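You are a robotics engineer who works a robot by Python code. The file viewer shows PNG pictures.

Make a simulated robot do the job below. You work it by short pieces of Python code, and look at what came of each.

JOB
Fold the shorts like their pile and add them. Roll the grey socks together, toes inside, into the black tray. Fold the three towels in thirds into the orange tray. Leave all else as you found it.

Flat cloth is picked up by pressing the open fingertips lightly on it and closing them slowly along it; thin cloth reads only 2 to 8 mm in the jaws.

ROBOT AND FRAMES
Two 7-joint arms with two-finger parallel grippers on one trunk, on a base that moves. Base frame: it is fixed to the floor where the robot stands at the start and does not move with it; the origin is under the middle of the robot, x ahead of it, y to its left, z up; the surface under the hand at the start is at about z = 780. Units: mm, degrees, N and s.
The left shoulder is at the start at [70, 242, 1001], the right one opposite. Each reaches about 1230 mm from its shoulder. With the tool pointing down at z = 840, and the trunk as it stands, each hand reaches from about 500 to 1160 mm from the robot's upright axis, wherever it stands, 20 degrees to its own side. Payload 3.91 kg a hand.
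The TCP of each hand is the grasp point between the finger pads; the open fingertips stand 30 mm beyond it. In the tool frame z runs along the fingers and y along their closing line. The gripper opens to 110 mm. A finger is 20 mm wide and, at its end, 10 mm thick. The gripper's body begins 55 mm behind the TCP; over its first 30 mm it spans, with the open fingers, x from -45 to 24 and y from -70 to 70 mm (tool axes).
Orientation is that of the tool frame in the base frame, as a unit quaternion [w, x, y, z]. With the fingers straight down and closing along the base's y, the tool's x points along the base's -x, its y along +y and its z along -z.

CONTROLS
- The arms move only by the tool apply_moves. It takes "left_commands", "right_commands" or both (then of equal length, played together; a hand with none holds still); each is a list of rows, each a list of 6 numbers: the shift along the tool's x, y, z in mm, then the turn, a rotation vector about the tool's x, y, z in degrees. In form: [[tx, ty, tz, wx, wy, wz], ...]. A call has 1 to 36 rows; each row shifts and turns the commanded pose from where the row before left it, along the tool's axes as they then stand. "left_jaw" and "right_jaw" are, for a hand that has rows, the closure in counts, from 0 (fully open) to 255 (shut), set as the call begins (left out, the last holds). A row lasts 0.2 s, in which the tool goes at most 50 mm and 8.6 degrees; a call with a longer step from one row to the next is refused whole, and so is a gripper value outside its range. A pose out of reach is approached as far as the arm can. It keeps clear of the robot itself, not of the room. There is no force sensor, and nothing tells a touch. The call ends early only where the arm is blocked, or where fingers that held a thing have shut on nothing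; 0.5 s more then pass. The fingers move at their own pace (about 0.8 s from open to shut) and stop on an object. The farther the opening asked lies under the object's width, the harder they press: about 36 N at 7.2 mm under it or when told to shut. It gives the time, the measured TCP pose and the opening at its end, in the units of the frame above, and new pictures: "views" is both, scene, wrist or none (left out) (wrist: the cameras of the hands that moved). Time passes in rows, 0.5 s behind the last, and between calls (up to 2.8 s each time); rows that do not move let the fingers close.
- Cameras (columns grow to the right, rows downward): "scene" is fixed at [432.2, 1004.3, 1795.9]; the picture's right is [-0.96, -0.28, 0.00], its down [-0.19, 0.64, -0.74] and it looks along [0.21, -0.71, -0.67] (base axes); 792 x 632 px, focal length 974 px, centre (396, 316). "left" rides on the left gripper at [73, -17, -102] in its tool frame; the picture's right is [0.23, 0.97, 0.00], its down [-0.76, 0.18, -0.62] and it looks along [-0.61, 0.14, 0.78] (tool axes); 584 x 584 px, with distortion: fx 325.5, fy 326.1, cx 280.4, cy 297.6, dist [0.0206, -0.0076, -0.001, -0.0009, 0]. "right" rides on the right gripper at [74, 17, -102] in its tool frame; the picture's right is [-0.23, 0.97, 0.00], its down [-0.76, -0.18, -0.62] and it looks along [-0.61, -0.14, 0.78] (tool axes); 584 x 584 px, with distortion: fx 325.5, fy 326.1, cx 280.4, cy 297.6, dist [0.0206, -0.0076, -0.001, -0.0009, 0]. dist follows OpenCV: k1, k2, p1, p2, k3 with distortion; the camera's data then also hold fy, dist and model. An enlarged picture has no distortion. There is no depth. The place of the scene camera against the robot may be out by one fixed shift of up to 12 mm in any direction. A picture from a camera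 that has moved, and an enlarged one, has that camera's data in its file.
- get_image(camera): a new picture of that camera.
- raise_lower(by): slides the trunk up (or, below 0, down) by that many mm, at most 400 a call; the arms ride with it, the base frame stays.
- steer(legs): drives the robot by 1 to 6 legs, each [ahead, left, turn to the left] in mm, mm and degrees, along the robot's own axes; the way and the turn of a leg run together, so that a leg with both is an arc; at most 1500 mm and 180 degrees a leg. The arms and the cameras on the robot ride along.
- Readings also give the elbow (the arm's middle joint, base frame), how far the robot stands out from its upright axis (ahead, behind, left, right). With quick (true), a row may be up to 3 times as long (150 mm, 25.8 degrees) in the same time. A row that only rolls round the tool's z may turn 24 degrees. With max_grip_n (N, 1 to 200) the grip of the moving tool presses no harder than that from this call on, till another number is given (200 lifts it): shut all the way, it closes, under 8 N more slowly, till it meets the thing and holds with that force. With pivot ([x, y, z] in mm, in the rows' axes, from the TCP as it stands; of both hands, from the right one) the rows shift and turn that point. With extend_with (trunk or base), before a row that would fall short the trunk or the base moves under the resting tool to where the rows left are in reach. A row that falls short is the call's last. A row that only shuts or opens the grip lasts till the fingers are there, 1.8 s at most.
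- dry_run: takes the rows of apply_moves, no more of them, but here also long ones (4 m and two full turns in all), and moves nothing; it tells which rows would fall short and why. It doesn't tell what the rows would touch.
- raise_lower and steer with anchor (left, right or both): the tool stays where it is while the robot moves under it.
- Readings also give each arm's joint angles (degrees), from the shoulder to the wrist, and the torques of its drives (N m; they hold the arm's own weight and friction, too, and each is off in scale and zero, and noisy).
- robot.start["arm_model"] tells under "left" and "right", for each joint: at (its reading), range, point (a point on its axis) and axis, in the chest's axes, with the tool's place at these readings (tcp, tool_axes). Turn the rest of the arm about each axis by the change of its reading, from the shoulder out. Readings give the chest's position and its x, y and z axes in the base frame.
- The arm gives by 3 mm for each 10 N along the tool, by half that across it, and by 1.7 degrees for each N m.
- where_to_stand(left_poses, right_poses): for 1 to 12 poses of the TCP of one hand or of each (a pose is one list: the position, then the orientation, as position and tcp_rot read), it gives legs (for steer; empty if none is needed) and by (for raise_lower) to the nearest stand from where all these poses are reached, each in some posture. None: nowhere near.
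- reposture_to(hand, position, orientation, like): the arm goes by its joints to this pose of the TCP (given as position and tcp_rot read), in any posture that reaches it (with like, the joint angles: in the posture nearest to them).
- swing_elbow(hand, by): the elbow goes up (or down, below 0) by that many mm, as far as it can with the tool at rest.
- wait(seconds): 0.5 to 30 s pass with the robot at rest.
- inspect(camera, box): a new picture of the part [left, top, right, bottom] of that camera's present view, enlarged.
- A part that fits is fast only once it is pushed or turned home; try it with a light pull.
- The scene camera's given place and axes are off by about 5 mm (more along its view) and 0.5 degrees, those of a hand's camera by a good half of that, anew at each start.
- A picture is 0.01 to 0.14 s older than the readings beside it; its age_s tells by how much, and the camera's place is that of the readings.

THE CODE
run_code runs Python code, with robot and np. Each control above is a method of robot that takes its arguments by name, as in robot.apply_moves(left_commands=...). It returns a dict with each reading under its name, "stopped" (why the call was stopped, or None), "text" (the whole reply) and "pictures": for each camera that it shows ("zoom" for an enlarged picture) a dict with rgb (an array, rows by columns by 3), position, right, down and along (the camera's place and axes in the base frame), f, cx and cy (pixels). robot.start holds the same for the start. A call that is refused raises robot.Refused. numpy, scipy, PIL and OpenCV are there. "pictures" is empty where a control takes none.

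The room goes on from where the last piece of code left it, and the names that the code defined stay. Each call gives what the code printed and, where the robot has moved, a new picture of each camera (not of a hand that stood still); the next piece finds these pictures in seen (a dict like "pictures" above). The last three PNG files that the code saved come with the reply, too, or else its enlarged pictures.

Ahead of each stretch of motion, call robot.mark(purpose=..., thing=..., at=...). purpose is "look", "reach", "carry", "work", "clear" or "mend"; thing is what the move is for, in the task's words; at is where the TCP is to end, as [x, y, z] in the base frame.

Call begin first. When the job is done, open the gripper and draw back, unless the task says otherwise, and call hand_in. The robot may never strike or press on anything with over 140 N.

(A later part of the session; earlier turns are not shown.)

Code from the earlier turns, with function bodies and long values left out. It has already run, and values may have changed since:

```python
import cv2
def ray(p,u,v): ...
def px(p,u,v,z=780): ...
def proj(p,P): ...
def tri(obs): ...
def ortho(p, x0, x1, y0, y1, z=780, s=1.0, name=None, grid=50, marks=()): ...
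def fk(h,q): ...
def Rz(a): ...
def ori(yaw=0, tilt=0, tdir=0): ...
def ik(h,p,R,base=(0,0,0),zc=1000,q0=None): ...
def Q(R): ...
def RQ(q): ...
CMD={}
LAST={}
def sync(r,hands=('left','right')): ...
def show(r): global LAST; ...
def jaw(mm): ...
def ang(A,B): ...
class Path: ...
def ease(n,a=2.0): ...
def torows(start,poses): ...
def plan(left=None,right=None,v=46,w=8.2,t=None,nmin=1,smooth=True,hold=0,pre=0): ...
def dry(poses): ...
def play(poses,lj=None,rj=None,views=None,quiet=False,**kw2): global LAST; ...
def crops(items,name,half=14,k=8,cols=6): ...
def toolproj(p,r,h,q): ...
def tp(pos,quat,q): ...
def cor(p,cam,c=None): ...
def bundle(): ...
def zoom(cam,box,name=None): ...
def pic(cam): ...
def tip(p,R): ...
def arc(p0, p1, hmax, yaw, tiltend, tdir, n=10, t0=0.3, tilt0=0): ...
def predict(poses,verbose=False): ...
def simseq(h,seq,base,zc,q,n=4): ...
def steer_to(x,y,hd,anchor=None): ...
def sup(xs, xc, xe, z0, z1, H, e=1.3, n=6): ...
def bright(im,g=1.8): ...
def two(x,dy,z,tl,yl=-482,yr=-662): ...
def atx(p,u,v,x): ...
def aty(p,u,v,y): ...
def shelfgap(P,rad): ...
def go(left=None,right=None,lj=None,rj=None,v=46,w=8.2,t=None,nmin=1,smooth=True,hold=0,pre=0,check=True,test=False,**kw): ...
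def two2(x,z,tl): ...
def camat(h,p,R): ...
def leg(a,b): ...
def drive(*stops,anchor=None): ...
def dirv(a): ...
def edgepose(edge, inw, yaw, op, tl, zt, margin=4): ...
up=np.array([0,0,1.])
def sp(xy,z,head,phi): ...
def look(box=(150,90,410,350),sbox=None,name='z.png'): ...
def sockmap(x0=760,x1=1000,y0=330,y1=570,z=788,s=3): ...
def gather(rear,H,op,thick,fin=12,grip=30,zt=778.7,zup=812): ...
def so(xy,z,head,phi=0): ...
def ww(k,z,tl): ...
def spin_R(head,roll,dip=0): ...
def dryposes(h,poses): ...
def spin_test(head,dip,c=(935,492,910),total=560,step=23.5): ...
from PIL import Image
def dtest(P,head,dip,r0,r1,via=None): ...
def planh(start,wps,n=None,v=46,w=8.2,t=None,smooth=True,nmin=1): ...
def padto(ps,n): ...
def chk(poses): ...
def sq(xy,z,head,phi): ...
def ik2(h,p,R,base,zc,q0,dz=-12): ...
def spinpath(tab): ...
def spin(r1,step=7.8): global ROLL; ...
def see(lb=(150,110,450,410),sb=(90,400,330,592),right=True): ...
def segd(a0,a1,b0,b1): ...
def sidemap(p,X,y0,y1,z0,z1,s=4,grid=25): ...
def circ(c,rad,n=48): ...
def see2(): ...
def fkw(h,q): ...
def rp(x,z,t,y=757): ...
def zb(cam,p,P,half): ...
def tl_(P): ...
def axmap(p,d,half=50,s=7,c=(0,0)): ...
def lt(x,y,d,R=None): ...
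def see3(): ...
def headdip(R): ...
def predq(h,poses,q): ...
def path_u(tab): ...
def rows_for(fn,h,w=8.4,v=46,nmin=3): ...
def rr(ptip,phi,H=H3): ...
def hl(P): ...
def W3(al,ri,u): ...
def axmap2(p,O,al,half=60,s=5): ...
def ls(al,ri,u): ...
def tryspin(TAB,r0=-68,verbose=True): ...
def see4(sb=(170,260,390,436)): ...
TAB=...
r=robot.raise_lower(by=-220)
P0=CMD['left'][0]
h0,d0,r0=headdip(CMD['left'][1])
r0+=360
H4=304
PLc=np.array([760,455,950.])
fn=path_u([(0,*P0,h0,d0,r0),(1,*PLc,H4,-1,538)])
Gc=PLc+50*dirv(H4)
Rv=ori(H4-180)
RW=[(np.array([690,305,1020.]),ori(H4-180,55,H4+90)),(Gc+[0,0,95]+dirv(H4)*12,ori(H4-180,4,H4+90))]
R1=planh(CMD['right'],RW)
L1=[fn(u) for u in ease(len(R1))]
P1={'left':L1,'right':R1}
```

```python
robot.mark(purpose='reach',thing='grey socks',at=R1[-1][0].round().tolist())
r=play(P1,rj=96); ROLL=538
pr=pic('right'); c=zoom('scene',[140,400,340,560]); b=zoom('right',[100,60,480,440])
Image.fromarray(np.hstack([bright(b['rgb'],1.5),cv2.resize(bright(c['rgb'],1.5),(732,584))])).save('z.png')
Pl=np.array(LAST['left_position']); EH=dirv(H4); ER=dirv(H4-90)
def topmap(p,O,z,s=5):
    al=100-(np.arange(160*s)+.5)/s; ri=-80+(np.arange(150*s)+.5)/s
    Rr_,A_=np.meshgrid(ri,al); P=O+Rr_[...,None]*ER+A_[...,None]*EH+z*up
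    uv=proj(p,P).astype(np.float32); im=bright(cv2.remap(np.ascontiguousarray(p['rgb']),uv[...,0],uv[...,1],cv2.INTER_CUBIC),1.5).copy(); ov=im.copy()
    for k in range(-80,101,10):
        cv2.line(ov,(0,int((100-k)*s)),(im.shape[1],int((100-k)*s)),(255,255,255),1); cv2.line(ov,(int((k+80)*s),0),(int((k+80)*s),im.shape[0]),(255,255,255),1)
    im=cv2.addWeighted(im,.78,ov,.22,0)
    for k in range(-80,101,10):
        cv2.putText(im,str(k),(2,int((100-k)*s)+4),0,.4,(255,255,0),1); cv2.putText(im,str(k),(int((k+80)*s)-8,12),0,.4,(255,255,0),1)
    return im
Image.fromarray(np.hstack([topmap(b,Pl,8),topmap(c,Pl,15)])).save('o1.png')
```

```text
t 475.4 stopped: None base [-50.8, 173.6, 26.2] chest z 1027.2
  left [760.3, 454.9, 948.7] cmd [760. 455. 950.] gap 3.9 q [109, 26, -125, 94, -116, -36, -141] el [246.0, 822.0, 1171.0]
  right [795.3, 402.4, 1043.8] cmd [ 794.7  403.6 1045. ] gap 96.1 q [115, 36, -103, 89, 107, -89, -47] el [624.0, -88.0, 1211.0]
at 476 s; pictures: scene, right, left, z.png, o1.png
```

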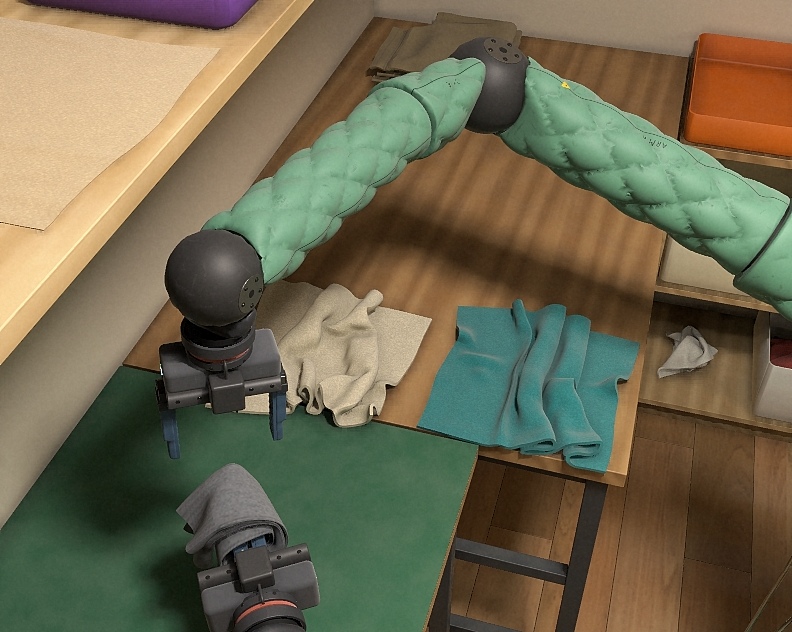

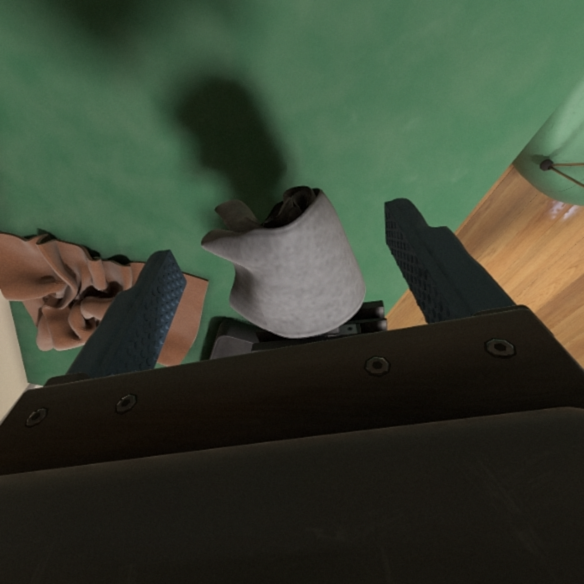

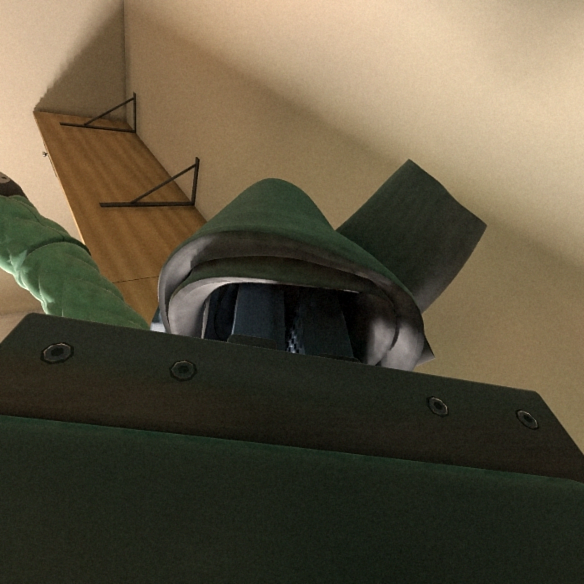

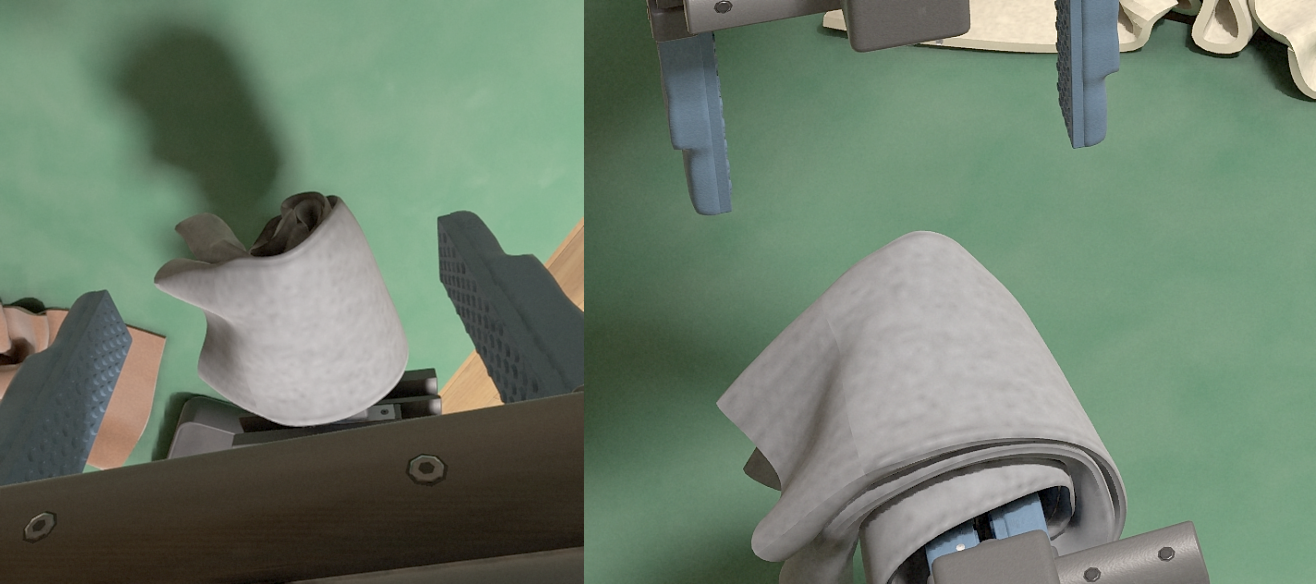

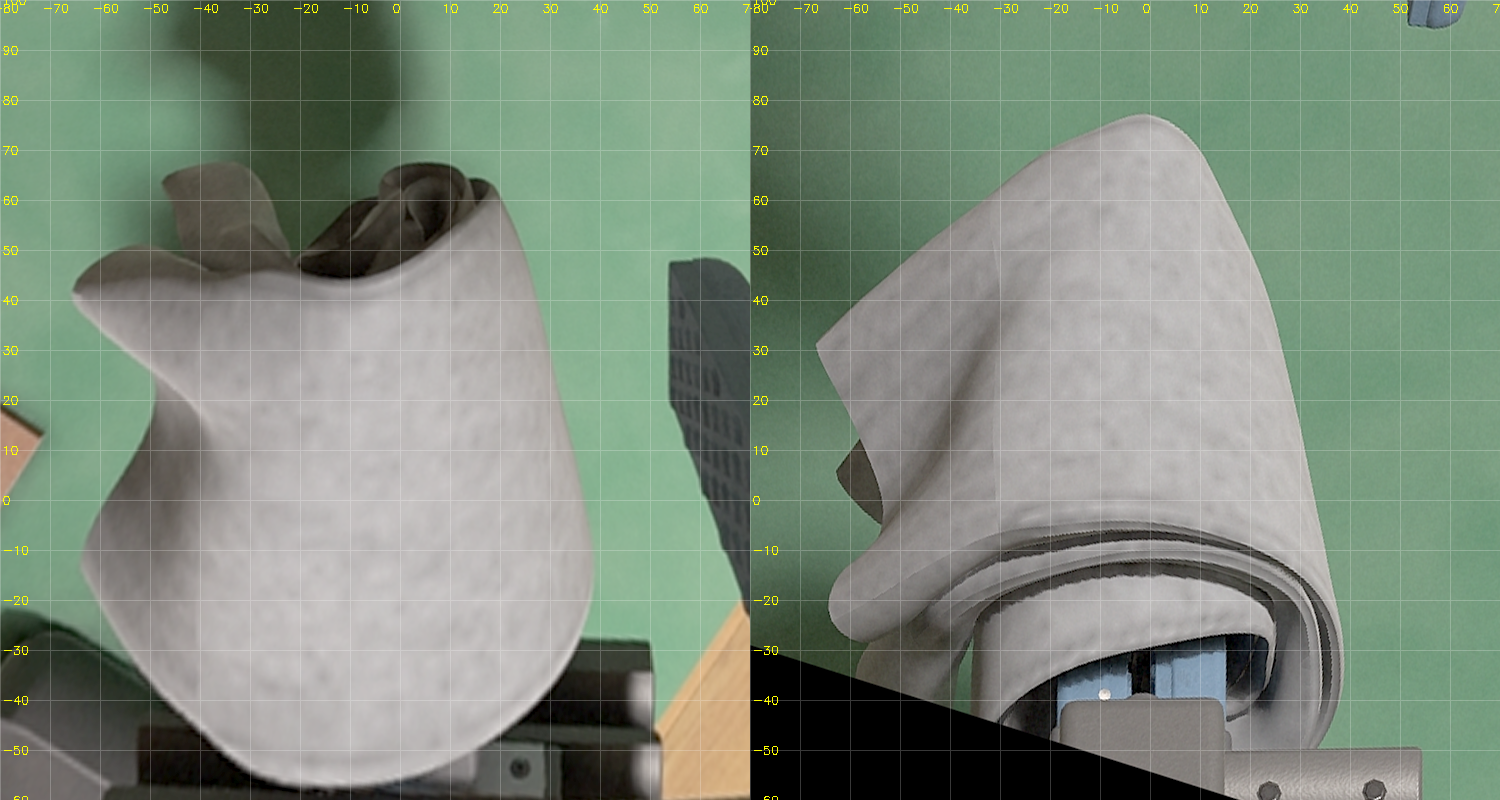

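```python
Gc=Pl+49*EH+2*ER+[0,0,2]
robot.mark(purpose='reach',thing='grey socks',at=Gc.round().tolist())
r=go(right=[(Gc+[0,0,45]+3*ER,Rv),(Gc,Rv)],rj=84,v=18,quiet=True)
r=go(right=[(Gc-1*ER,Rv)],rj=0,nmin=2,hold=5,check=False,max_grip_n=25)
def see5():
    c=zoom('scene',[130,420,330,580]); b=zoom('right',[130,80,450,400]); a=zoom('left',[120,100,480,460])
    Image.fromarray(np.hstack([bright(b['rgb'],1.7),cv2.resize(bright(c['rgb'],1.5),(732,584))])).save('z.png'); Image.fromarray(bright(a['rgb'],2)).save('l.png')
see5()
```

```text
pred right elbow y -78.0 -67.0 x max 645.0 z min 1163.0 err 0.0 end q [109, 35, -106, 89, 106, -86, -46] end el [ 645.  -67. 1163.]
t 482.5 stopped: None base [-50.8, 173.6, 26.2] chest z 1026.9
  left [759.0, 456.2, 948.8] cmd [760. 455. 950.] gap 3.9 q [109, 26, -126, 94, -116, -36, -141] el [245.0, 823.0, 1171.0]
  right [788.8, 412.1, 950.1] cmd [786.9 413.7 950.7] gap 17.0 q [110, 35, -106, 90, 106, -86, -46] el [638.0, -73.0, 1176.0]
at 483 s; pictures: scene, right, left, z.png, l.png
```

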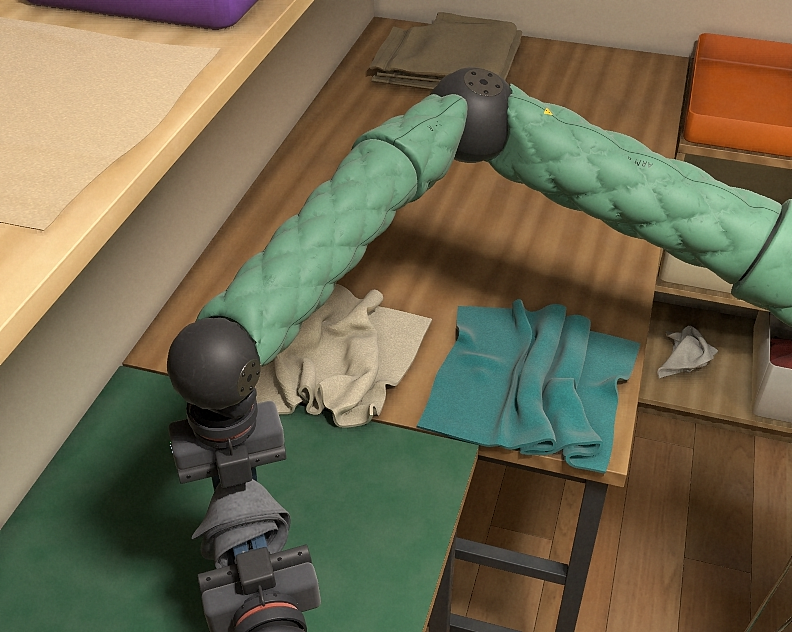

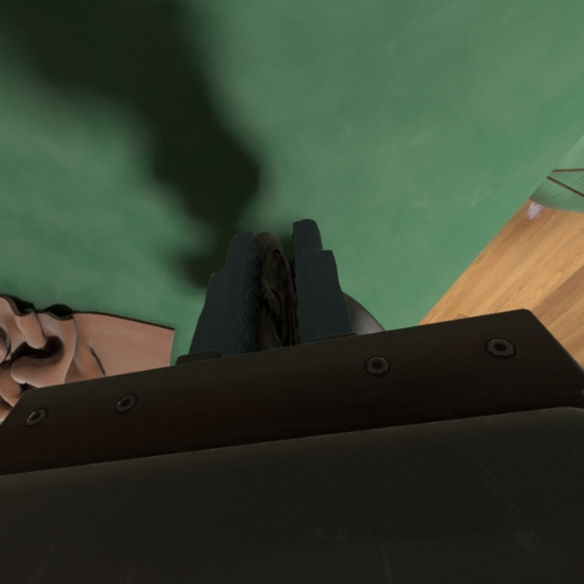

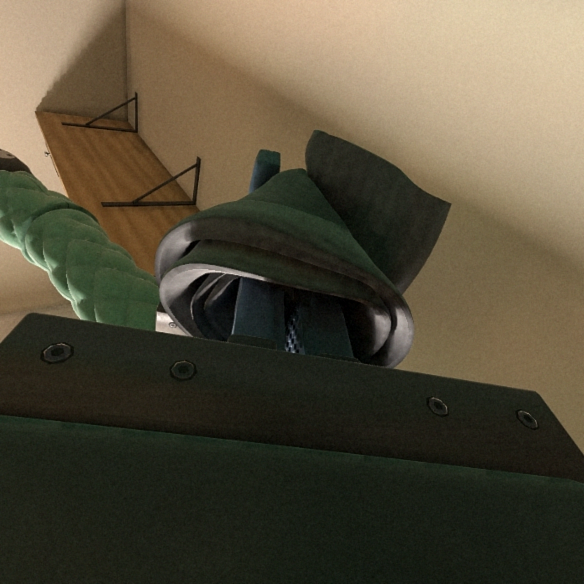

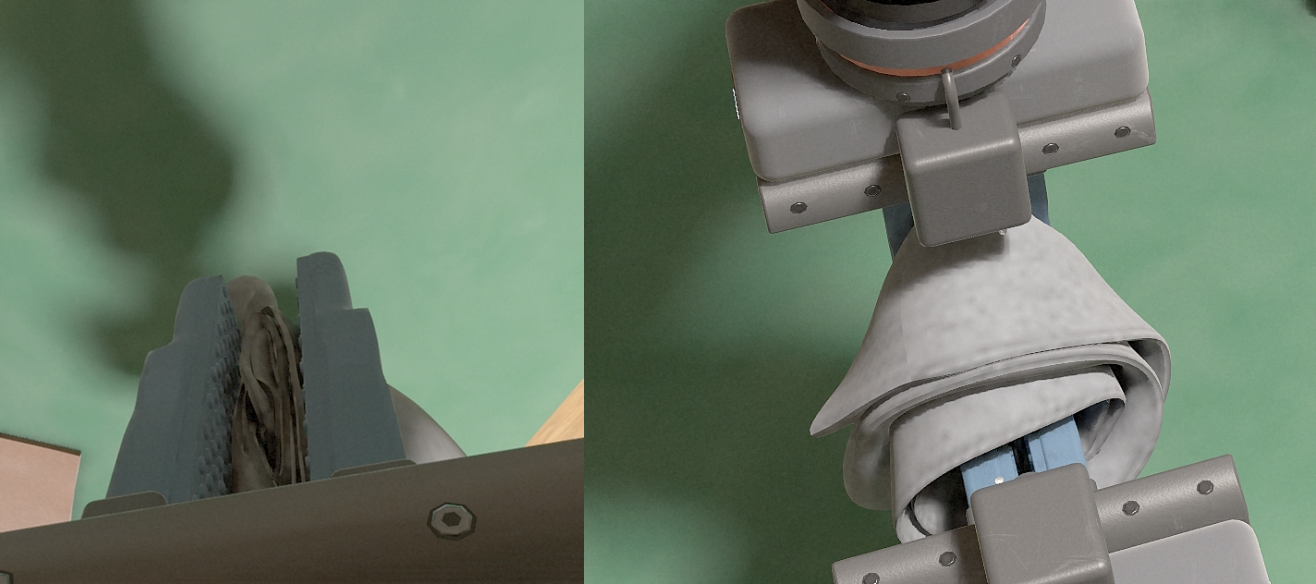

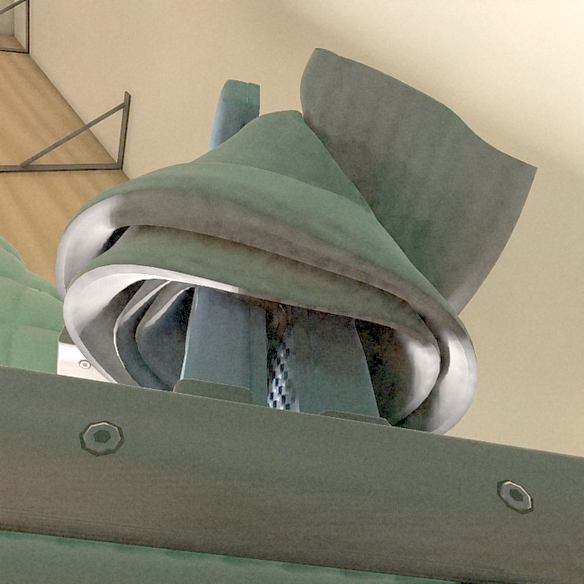

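```python
Pl_=CMD['left'][0].copy(); RL=CMD['left'][1]; zl=RL[:,2]
robot.mark(purpose='clear',thing='grey socks',at=(Pl_-16*zl).round().tolist())
r=go(left=[(Pl_-16*zl,RL)],lj=10,pre=3,v=5,check=False); see5()
```

```text
t 485.9 stopped: None base [-50.8, 173.6, 26.2] chest z 1027.5
  left [751.4, 467.7, 948.6] cmd [751.1 468.3 949.7] gap 9.7 q [108, 28, -123, 95, -119, -35, -140] el [233.0, 837.0, 1159.0]
  right [787.3, 413.2, 950.0] cmd [786.9 413.7 950.7] gap 13.8 q [110, 35, -106, 90, 106, -85, -46] el [638.0, -73.0, 1176.0]
at 486 s; pictures: scene, right, left, z.png, l.png
```

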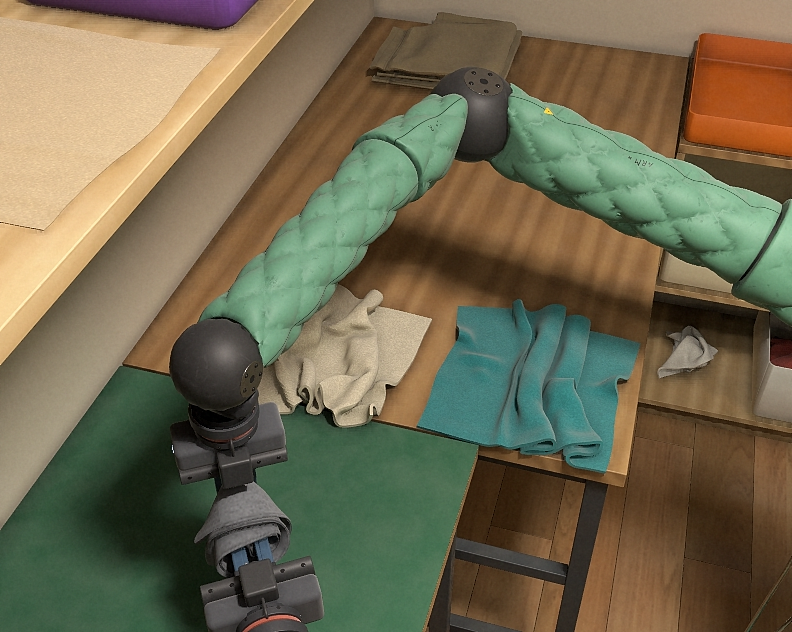

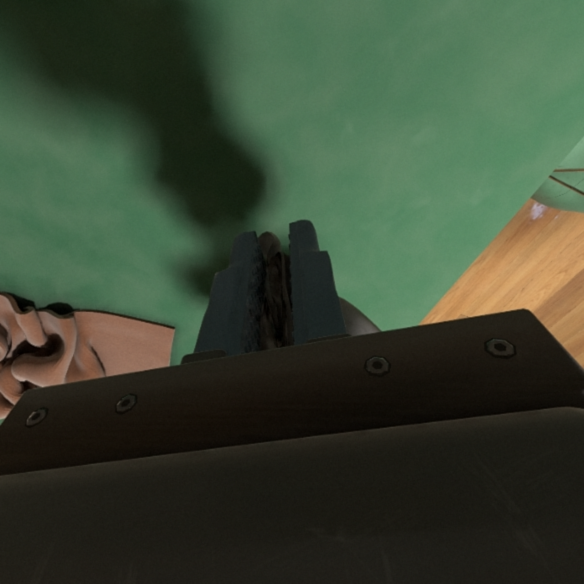

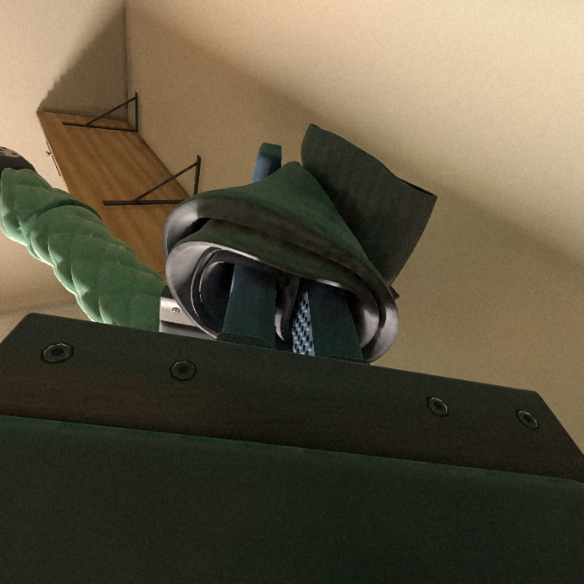

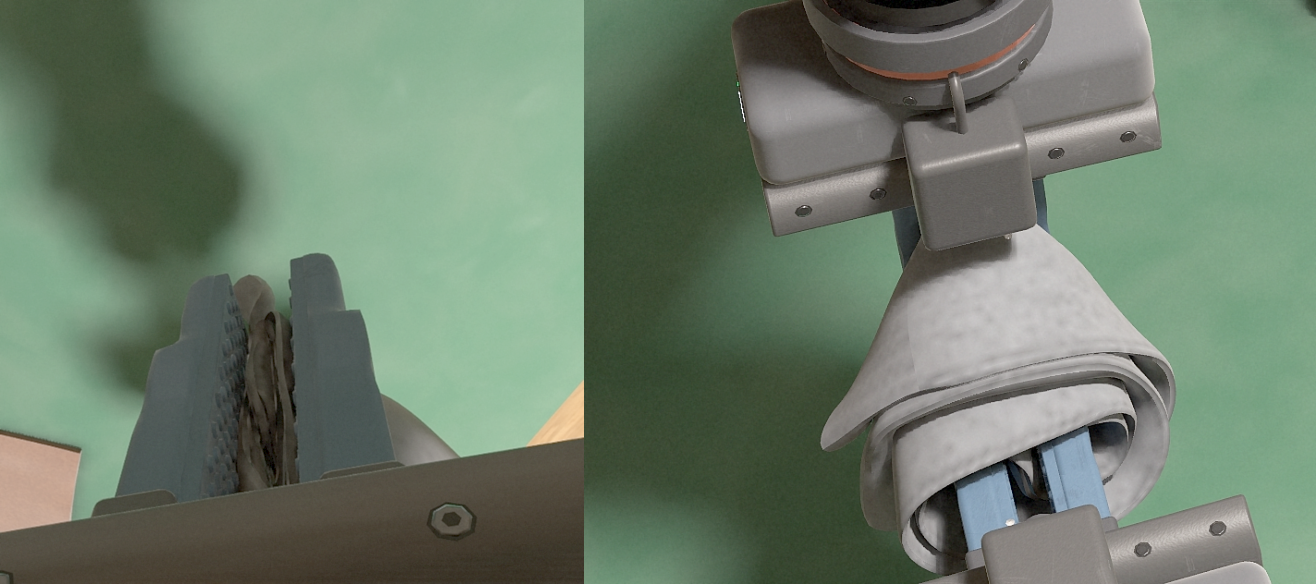

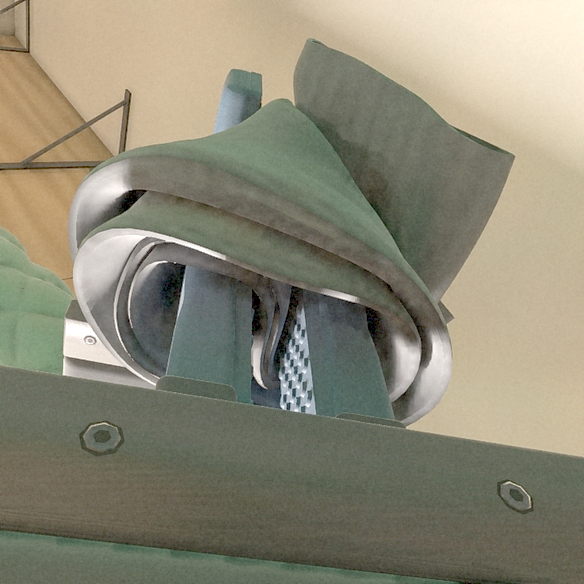

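```python
Pl_=CMD['left'][0].copy()
robot.mark(purpose='clear',thing='grey socks',at=(Pl_-95*zl).round().tolist())
r=go(left=[(Pl_-25*zl,RL),(Pl_-95*zl,RL)],t=[0,.45,1],v=16); see5()
```

```text
pred left elbow y 837.0 876.0 x max 239.0 z min 1152.0 err 0.0 end q [111, 35, -129, 98, -124, -40, -136] end el [ 176.  876. 1165.]
t 490.4 stopped: None base [-50.8, 173.6, 26.2] chest z 1027.7
  left [698.7, 546.9, 947.0] cmd [697.9 547.  948.1] gap 9.9 q [109, 37, -125, 99, -127, -38, -135] el [164.0, 884.0, 1155.0]
  right [787.0, 413.7, 950.0] cmd [786.9 413.7 950.7] gap 13.8 q [110, 35, -106, 90, 106, -85, -46] el [638.0, -73.0, 1176.0]
at 490 s; pictures: scene, left, z.png, l.png
```

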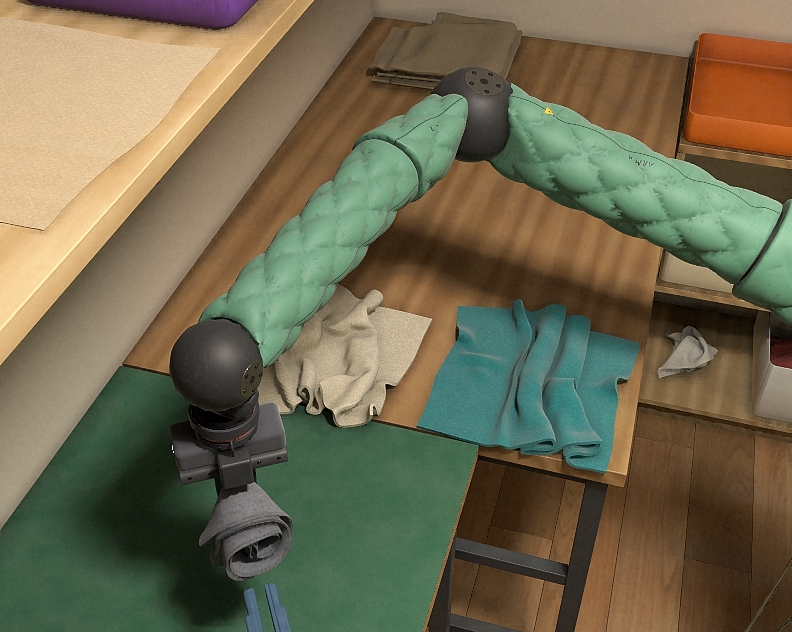

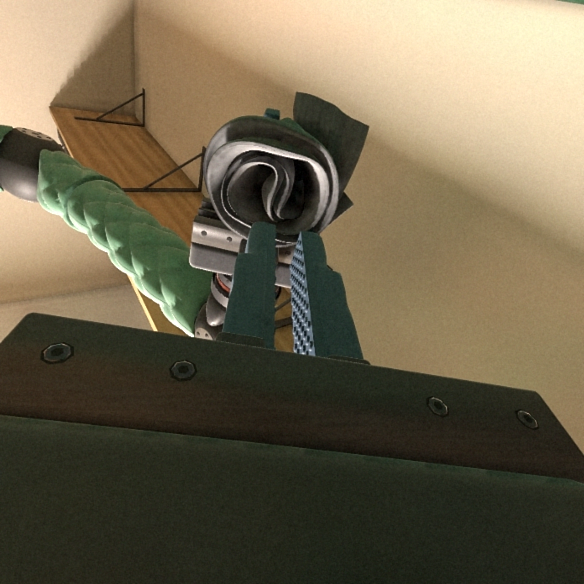

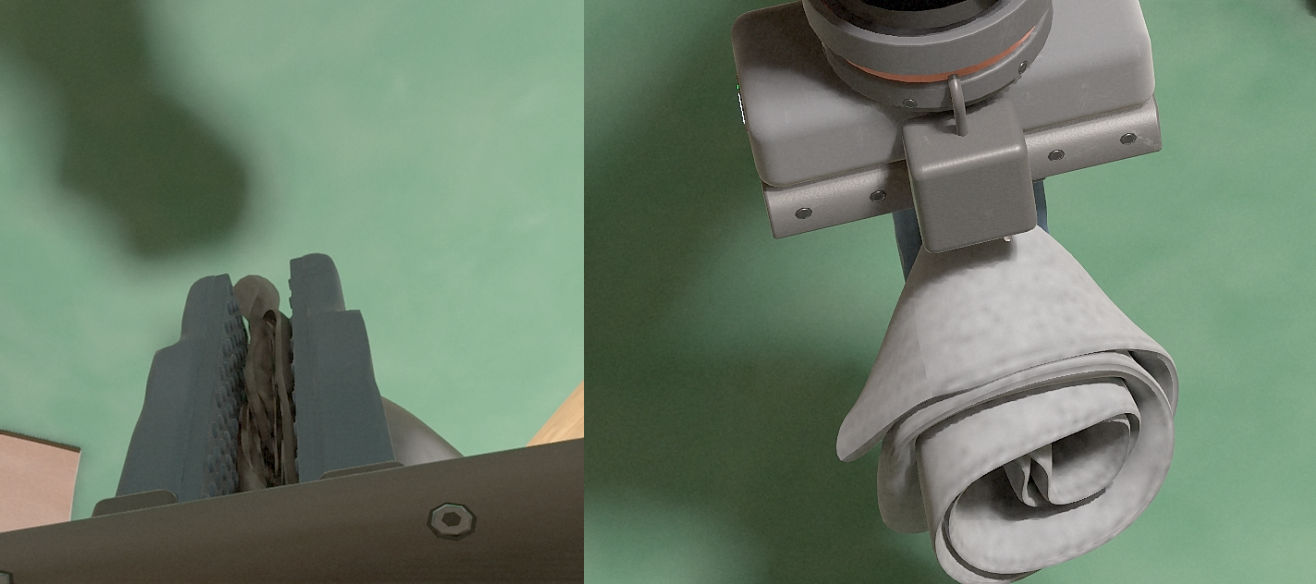

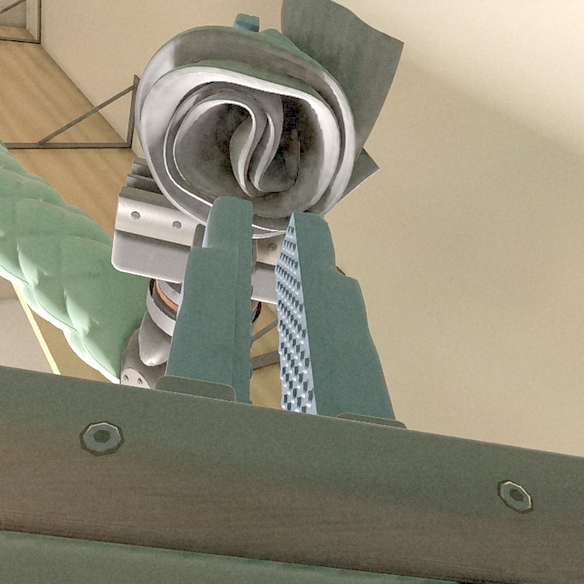

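```python
qn=np.array(LAST['left_joint angles']); bs=LAST['robot x, y, heading']; zc=LAST['chest position'][2]
Rt=ori(-90,12,270); Pt=np.array([690,965,1010.])
qf,e,el=ik2('left',Pt,Rt,bs,zc,[95,25,-95,70,95,-95,-80],dz=60); print(qf.round(),e,el.round())
qm=np.array([100,48,-100,88,-85,-16,-110.])
for a_,b_ in((qn,qm),(qm,qf)):
    for u in np.linspace(0,1,6):
        p,R,el,wr=fkw('left',a_+(b_-a_)*u); print(p.round(),'z',R[:,2].round(2),'cam',(p+90*R[:,0]-110*R[:,2]).round(),'wrist',wr.round(),'el',el.round())
    print()
```

```text
[  97.   32.  -83.   46.   99. -105.  -99.] 0.0003687023336099065 [ 222.  865. 1088.]
[695. 547. 954.] z [ 0.56 -0.83  0.02] cam [634. 636. 861.] wrist [588. 705. 949.] el [ 167.  886. 1148.]
[725. 590. 994.] z [ 0.68 -0.72  0.11] cam [643. 650. 894.] wrist [596. 727. 973.] el [ 153.  897. 1134.]
[ 747.  640. 1031.] z [ 0.78 -0.6   0.17] cam [650. 668. 931.] wrist [599. 754. 998.] el [ 139.  907. 1120.]
[ 761.  695. 1064.] z [ 0.85 -0.47  0.21] cam [654. 691. 971.] wrist [ 599.  785. 1023.] el [ 123.  917. 1107.]
[ 766.  753. 1092.] z [ 0.91 -0.35  0.24] cam [ 653.  720. 1013.] wrist [ 594.  819. 1047.] el [ 107.  926. 1095.]
[ 764.  813. 1117.] z [ 0.94 -0.23  0.24] cam [ 648.  755. 1057.] wrist [ 584.  857. 1071.] el [  90.  934. 1083.]

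[ 764.  813. 1117.] z [ 0.94 -0.23  0.24] cam [ 648.  755. 1057.] wrist [ 584.  857. 1071.] el [  90.  934. 1083.]
[ 779.  925. 1196.] z [0.85 0.2  0.48] cam [ 687.  818. 1174.] wrist [ 617.  887. 1104.] el [ 118.  923. 1085.]
[ 765. 1053. 1190.] z [0.64 0.71 0.29] cam [ 704.  934. 1238.] wrist [ 643.  917. 1135.] el [ 145.  910. 1086.]
[ 735. 1114. 1106.] z [ 0.38  0.88 -0.29] cam [ 700. 1043. 1224.] wrist [ 664.  947. 1162.] el [ 171.  897. 1087.]
[ 709. 1071. 1020.] z [ 0.16  0.5  -0.85] cam [ 692. 1094. 1160.] wrist [ 679.  976. 1183.] el [ 197.  882. 1088.]
[ 690.  965. 1010.] z [-0.   -0.21 -0.98] cam [ 690. 1076. 1099.] wrist [ 690. 1005. 1196.] el [ 222.  865. 1088.]
at 490 s; pictures: none, as the robot has not moved
```

```python
print(qm,qf,Pt,Rt)
p=pic('scene')
from PIL import Image
Image.fromarray(p['rgb']).save('s.png')
```

```text
[ 100.   48. -100.   88.  -85.  -16. -110.] [  97.33298065   32.33286966  -82.95825666   46.25059418   99.25770791
 -104.97870288  -99.26844131] [ 690.  965. 1010.] [[-2.26058826e-16  1.00000000e+00 -3.81927580e-17]
 [ 9.78147601e-01  2.13178177e-16 -2.07911691e-01]
 [-2.07911691e-01 -8.43584272e-17 -9.78147601e-01]]
at 490 s; pictures: s.png
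```

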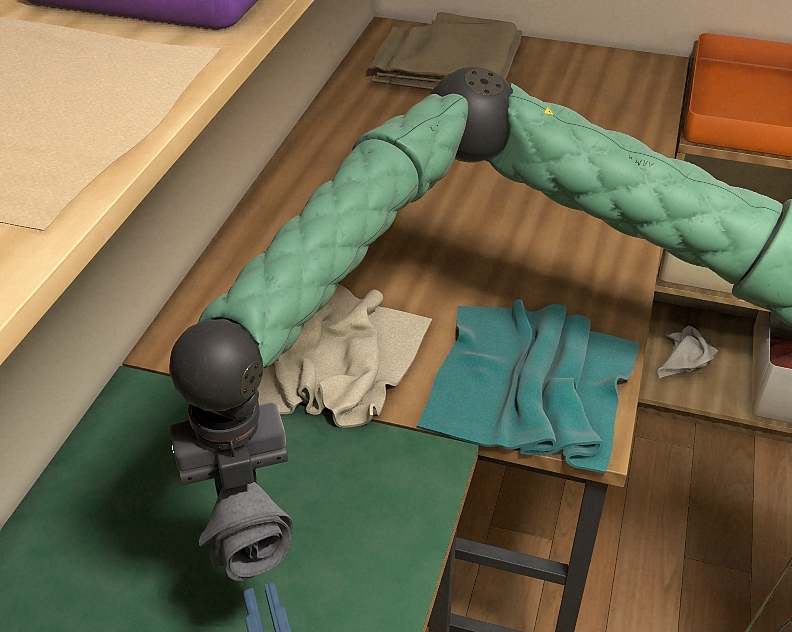

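```python
Pm,Rm,_,_=fkw('left',qm); print(Pm.round())
robot.mark(purpose='clear',thing='grey socks',at=[690,965,1010])
r=robot.reposture_to(hand='left',position=[float(x) for x in Pm],orientation=[float(x) for x in Q(Rm)],like=[float(x) for x in qm]); sync(r,('left',)); show(r)
if not r['stopped']:
    r=robot.reposture_to(hand='left',position=[float(x) for x in Pt],orientation=[float(x) for x in Q(Rt)],like=[float(x) for x in qf]); sync(r,('left',)); show(r)
```

```text
[ 764.  813. 1117.]
t 492.9 stopped: None base [-50.8, 173.6, 26.2] chest z 1027.1
  left [763.4, 812.8, 1116.9] cmd [ 763.4  812.8 1116.9] gap 9.9 q [109, 47, -112, 89, -80, -22, -110] el [82.0, 924.0, 1140.0]
  right [786.3, 414.5, 949.9] cmd [786.9 413.7 950.7] gap 13.8 q [110, 35, -106, 90, 106, -85, -46] el [638.0, -73.0, 1176.0]
t 498.5 stopped: None base [-50.8, 173.6, 26.2] chest z 1026.6
  left [690.0, 964.9, 1009.6] cmd [ 690.   964.9 1009.6] gap 9.9 q [100, 34, -87, 49, 102, -103, -98] el [204.0, 870.0, 1108.0]
  right [786.4, 414.3, 950.1] cmd [786.9 413.7 950.7] gap 13.8 q [110, 35, -106, 90, 106, -85, -45] el [638.0, -74.0, 1176.0]
at 499 s; pictures: scene, left
```

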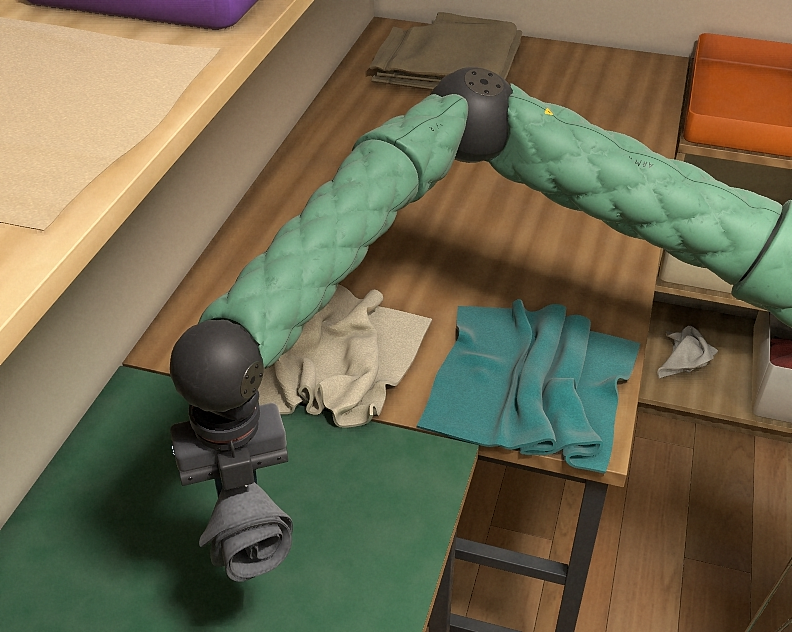

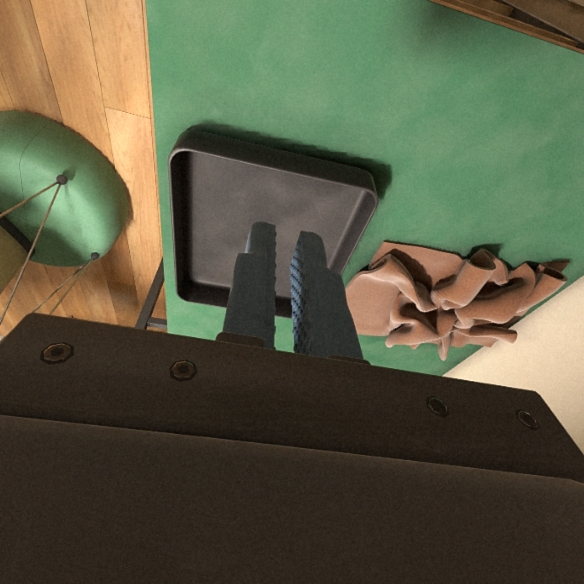

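```python
z=zoom('scene',[180,460,320,600],'z.png')
wps=[((740,600,955),ori(70,10,90)),((660,825,905),ori(0,40,90))]
poses=plan(right=wps,v=30,w=6)
o=chk(poses)
print(o['right'][:,:3].round()[::3])
pr=pic('right'); Image.fromarray(pr['rgb']).save('r.png')
```

```text
right 24 rows max 21.4 5.9
 pred right elbow y -61.0 214.0 x max 646.0 z min 1141.0 err 0.0 end q [104, 5, -110, 71, 113, -38, 86] end el [ 603.  214. 1144.]
every row is in reach
[[ 645.  -61. 1165.]
 [ 646.  -17. 1169.]
 [ 644.   30. 1173.]
 [ 637.   75. 1179.]
 [ 633.  109. 1167.]
 [ 629.  140. 1154.]
 [ 622.  169. 1144.]
 [ 610.  202. 1141.]]
at 499 s; pictures: scene, z.png, r.png
```

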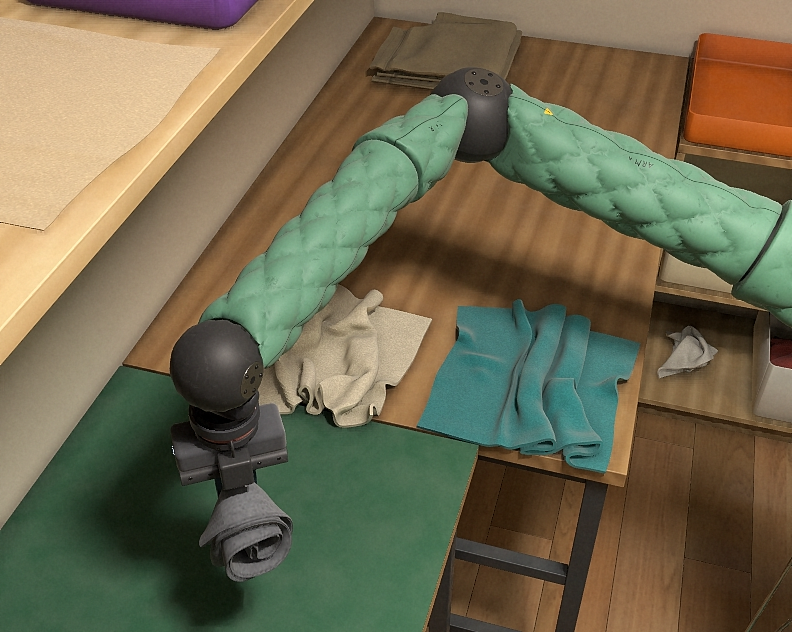

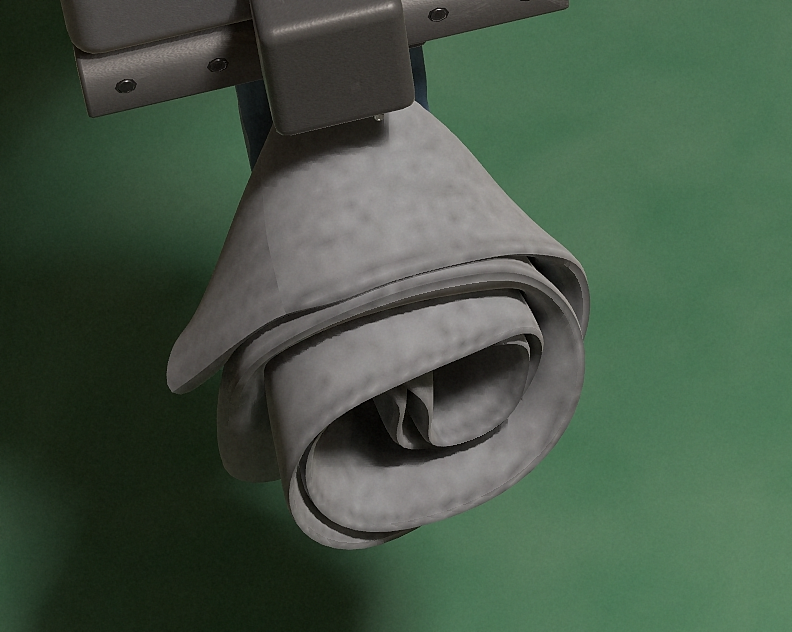

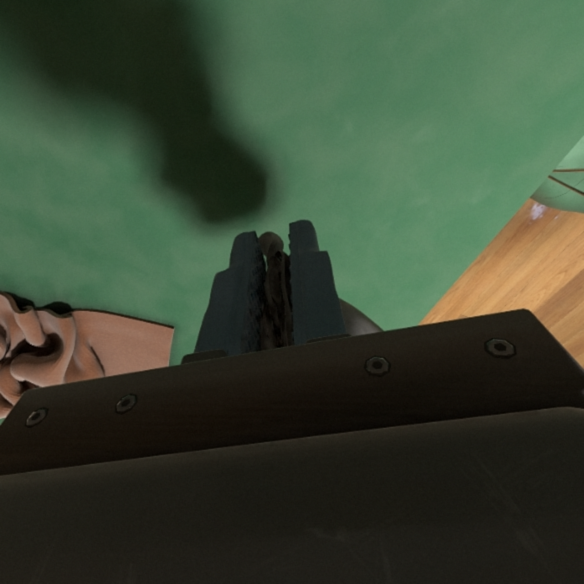

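```python
robot.mark(purpose='carry',thing='grey socks',at=[660,825,830])
r=play(poses)
pl=pic('left'); print(pl['position'])
z=zb('left',pl,(700,820,880),110); Image.fromarray(bright(z['rgb']) if False else z['rgb']).save('z.png')
```

```text
t 505.0 stopped: None base [-50.8, 173.6, 26.2] chest z 1026.6
  left [690.0, 964.1, 1010.1] cmd [ 690.   964.9 1009.6] gap 9.9 q [100, 34, -87, 49, 102, -103, -98] el [204.0, 870.0, 1109.0]
  right [660.4, 824.0, 904.7] cmd [660. 825. 905.] gap 7.4 q [105, 6, -110, 72, 111, -37, 87] el [601.0, 204.0, 1154.0]
[ 671.60270404 1056.10898763 1093.60026643]
at 505 s; pictures: scene, right, z.png
```

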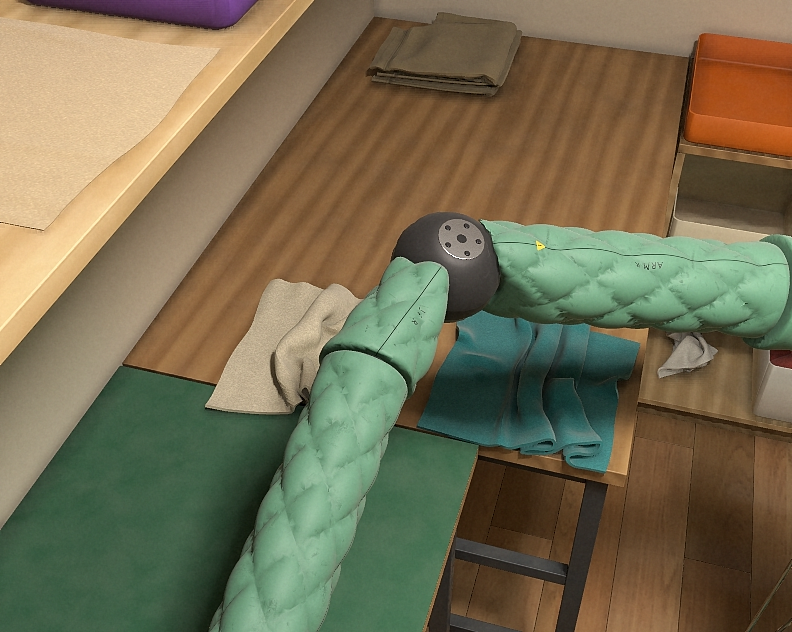

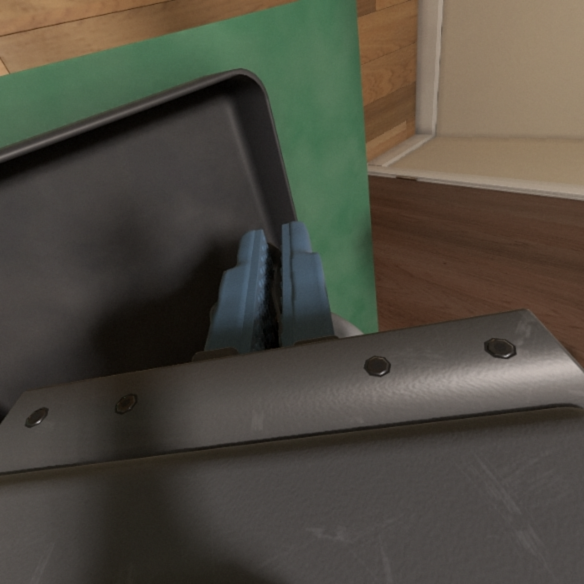

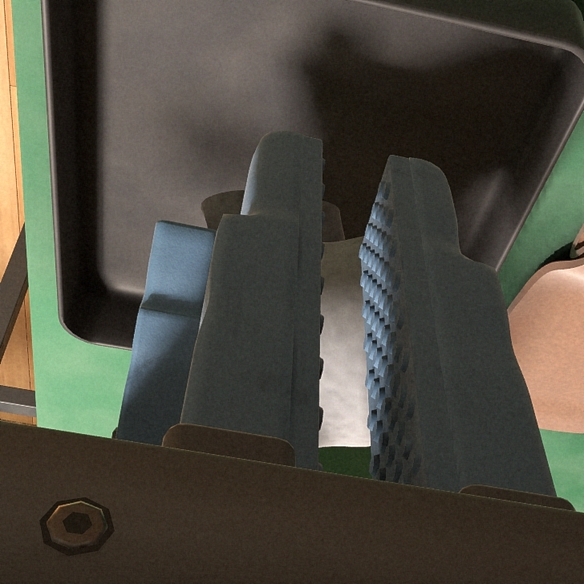

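```python
robot.mark(purpose='look',thing='grey socks',at=[690,965,1010])
r=go(left=[CMD['left']],lj=100,check=False,nmin=2)
pl=pic('left')
z=zb('left',pl,(700,820,880),90); Image.fromarray(z['rgb']).save('z.png')
```

```text
t 506.5 stopped: None base [-50.8, 173.6, 26.2] chest z 1026.6
  left [690.3, 964.6, 1010.1] cmd [ 690.   964.9 1009.6] gap 100.5 q [100, 34, -87, 49, 102, -103, -98] el [205.0, 869.0, 1109.0]
  right [660.4, 824.1, 904.7] cmd [660. 825. 905.] gap 7.4 q [105, 6, -110, 72, 111, -38, 87] el [601.0, 204.0, 1154.0]
at 507 s; pictures: scene, left, z.png
```

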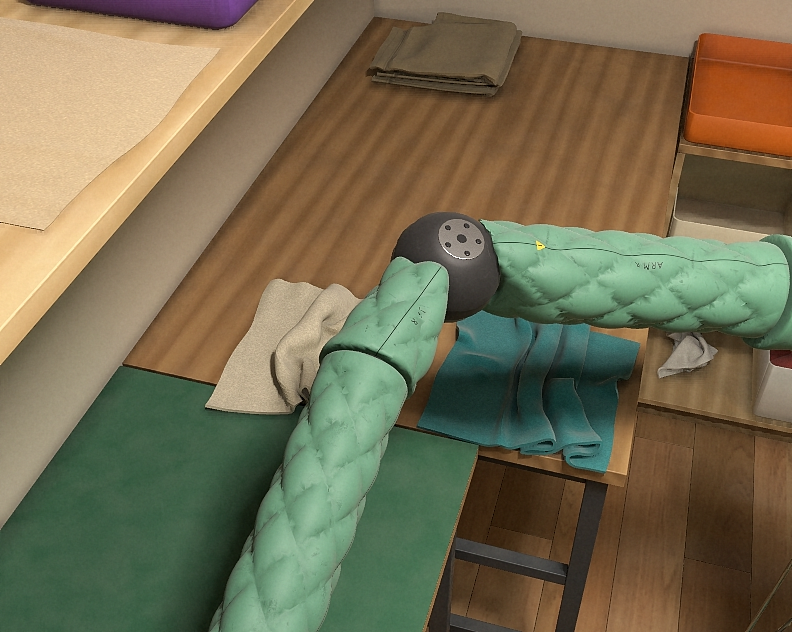

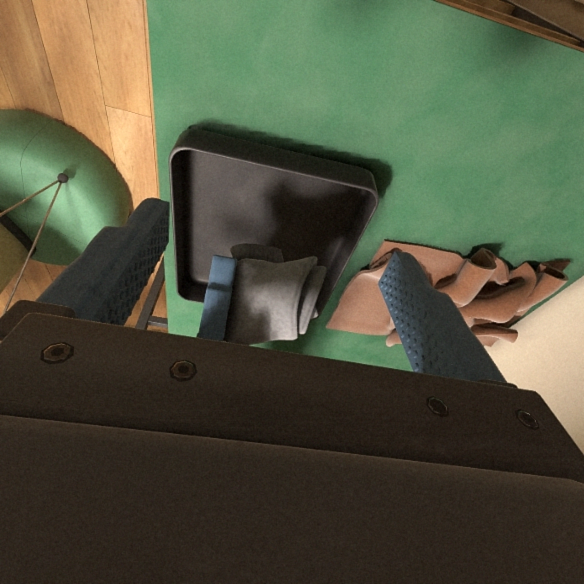

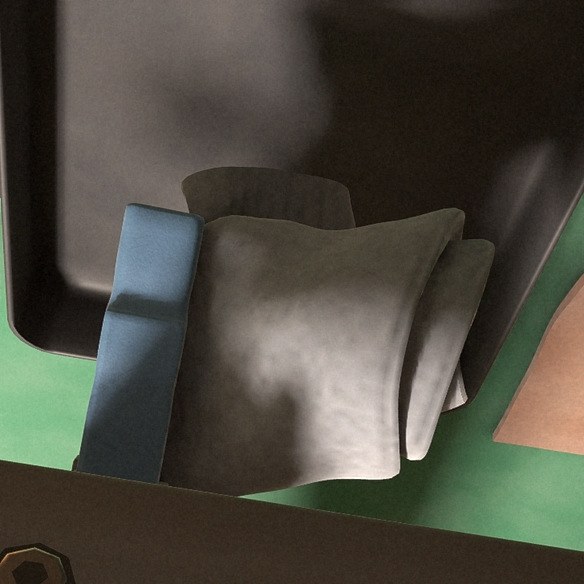

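```python
for nm,(u,v) in dict(cuff=(265,168),cuffL=(182,185),cuffR=(350,190),rollbot=(330,229),tipR=(462,210),top=(395,478),ft=(165,207)).items():
    print(nm,[aty(z,u,v,y).round() for y in (800,820,840,860)])
print(CMD['right'][0]+CMD['right'][1][:,2]*30)
Image.fromarray(ortho(pl,560,860,650,950,z=783,s=2,grid=50)).save('o.png')
```

```text
cuff [array([688., 800., 805.]), array([687., 820., 828.]), array([685., 840., 850.]), array([684., 860., 873.])]
cuffL [array([660., 800., 823.]), array([661., 820., 844.]), array([662., 840., 865.]), array([663., 860., 886.])]
cuffR [array([719., 800., 808.]), array([716., 820., 830.]), array([712., 840., 852.]), array([708., 860., 874.])]
rollbot [array([713., 800., 829.]), array([710., 820., 850.]), array([707., 840., 870.]), array([704., 860., 891.])]
tipR [array([762., 800., 806.]), array([755., 820., 828.]), array([748., 840., 851.]), array([741., 860., 873.])]
top [array([739., 800., 926.]), array([733., 820., 939.]), array([728., 840., 952.]), array([723., 860., 965.])]
ft [array([657., 800., 835.]), array([658., 820., 855.]), array([659., 840., 875.]), array([660., 860., 895.])]
[660.         844.28362829 882.01866671]
at 507 s; pictures: o.png
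```

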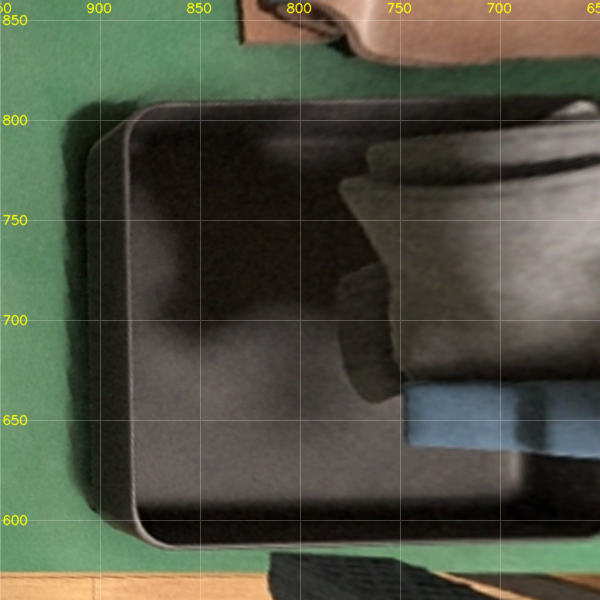

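```python
R40=ori(0,40,90)
r=go(right=[((660,838,856),R40),((660,815,824),R40)],v=14,t=[0,.55,1])
pl=pic('left')
z=zb('left',pl,(700,820,810),80); Image.fromarray(z['rgb']).save('z.png')
```

```text
pred right elbow y 213.0 231.0 x max 613.0 z min 1103.0 err 0.0 end q [100, 5, -113, 72, 109, -33, 88] end el [ 613.  213. 1103.]
t 508.6 stopped: None base [-50.8, 173.6, 26.2] chest z 1027.4
  left [690.1, 964.6, 1010.3] cmd [ 690.   964.9 1009.6] gap 100.5 q [100, 34, -87, 49, 102, -103, -98] el [205.0, 870.0, 1109.0]
  right [660.4, 814.6, 824.8] cmd [660. 815. 824.] gap 7.4 q [101, 6, -113, 74, 108, -32, 88] el [608.0, 205.0, 1120.0]
at 509 s; pictures: scene, right, z.png
```

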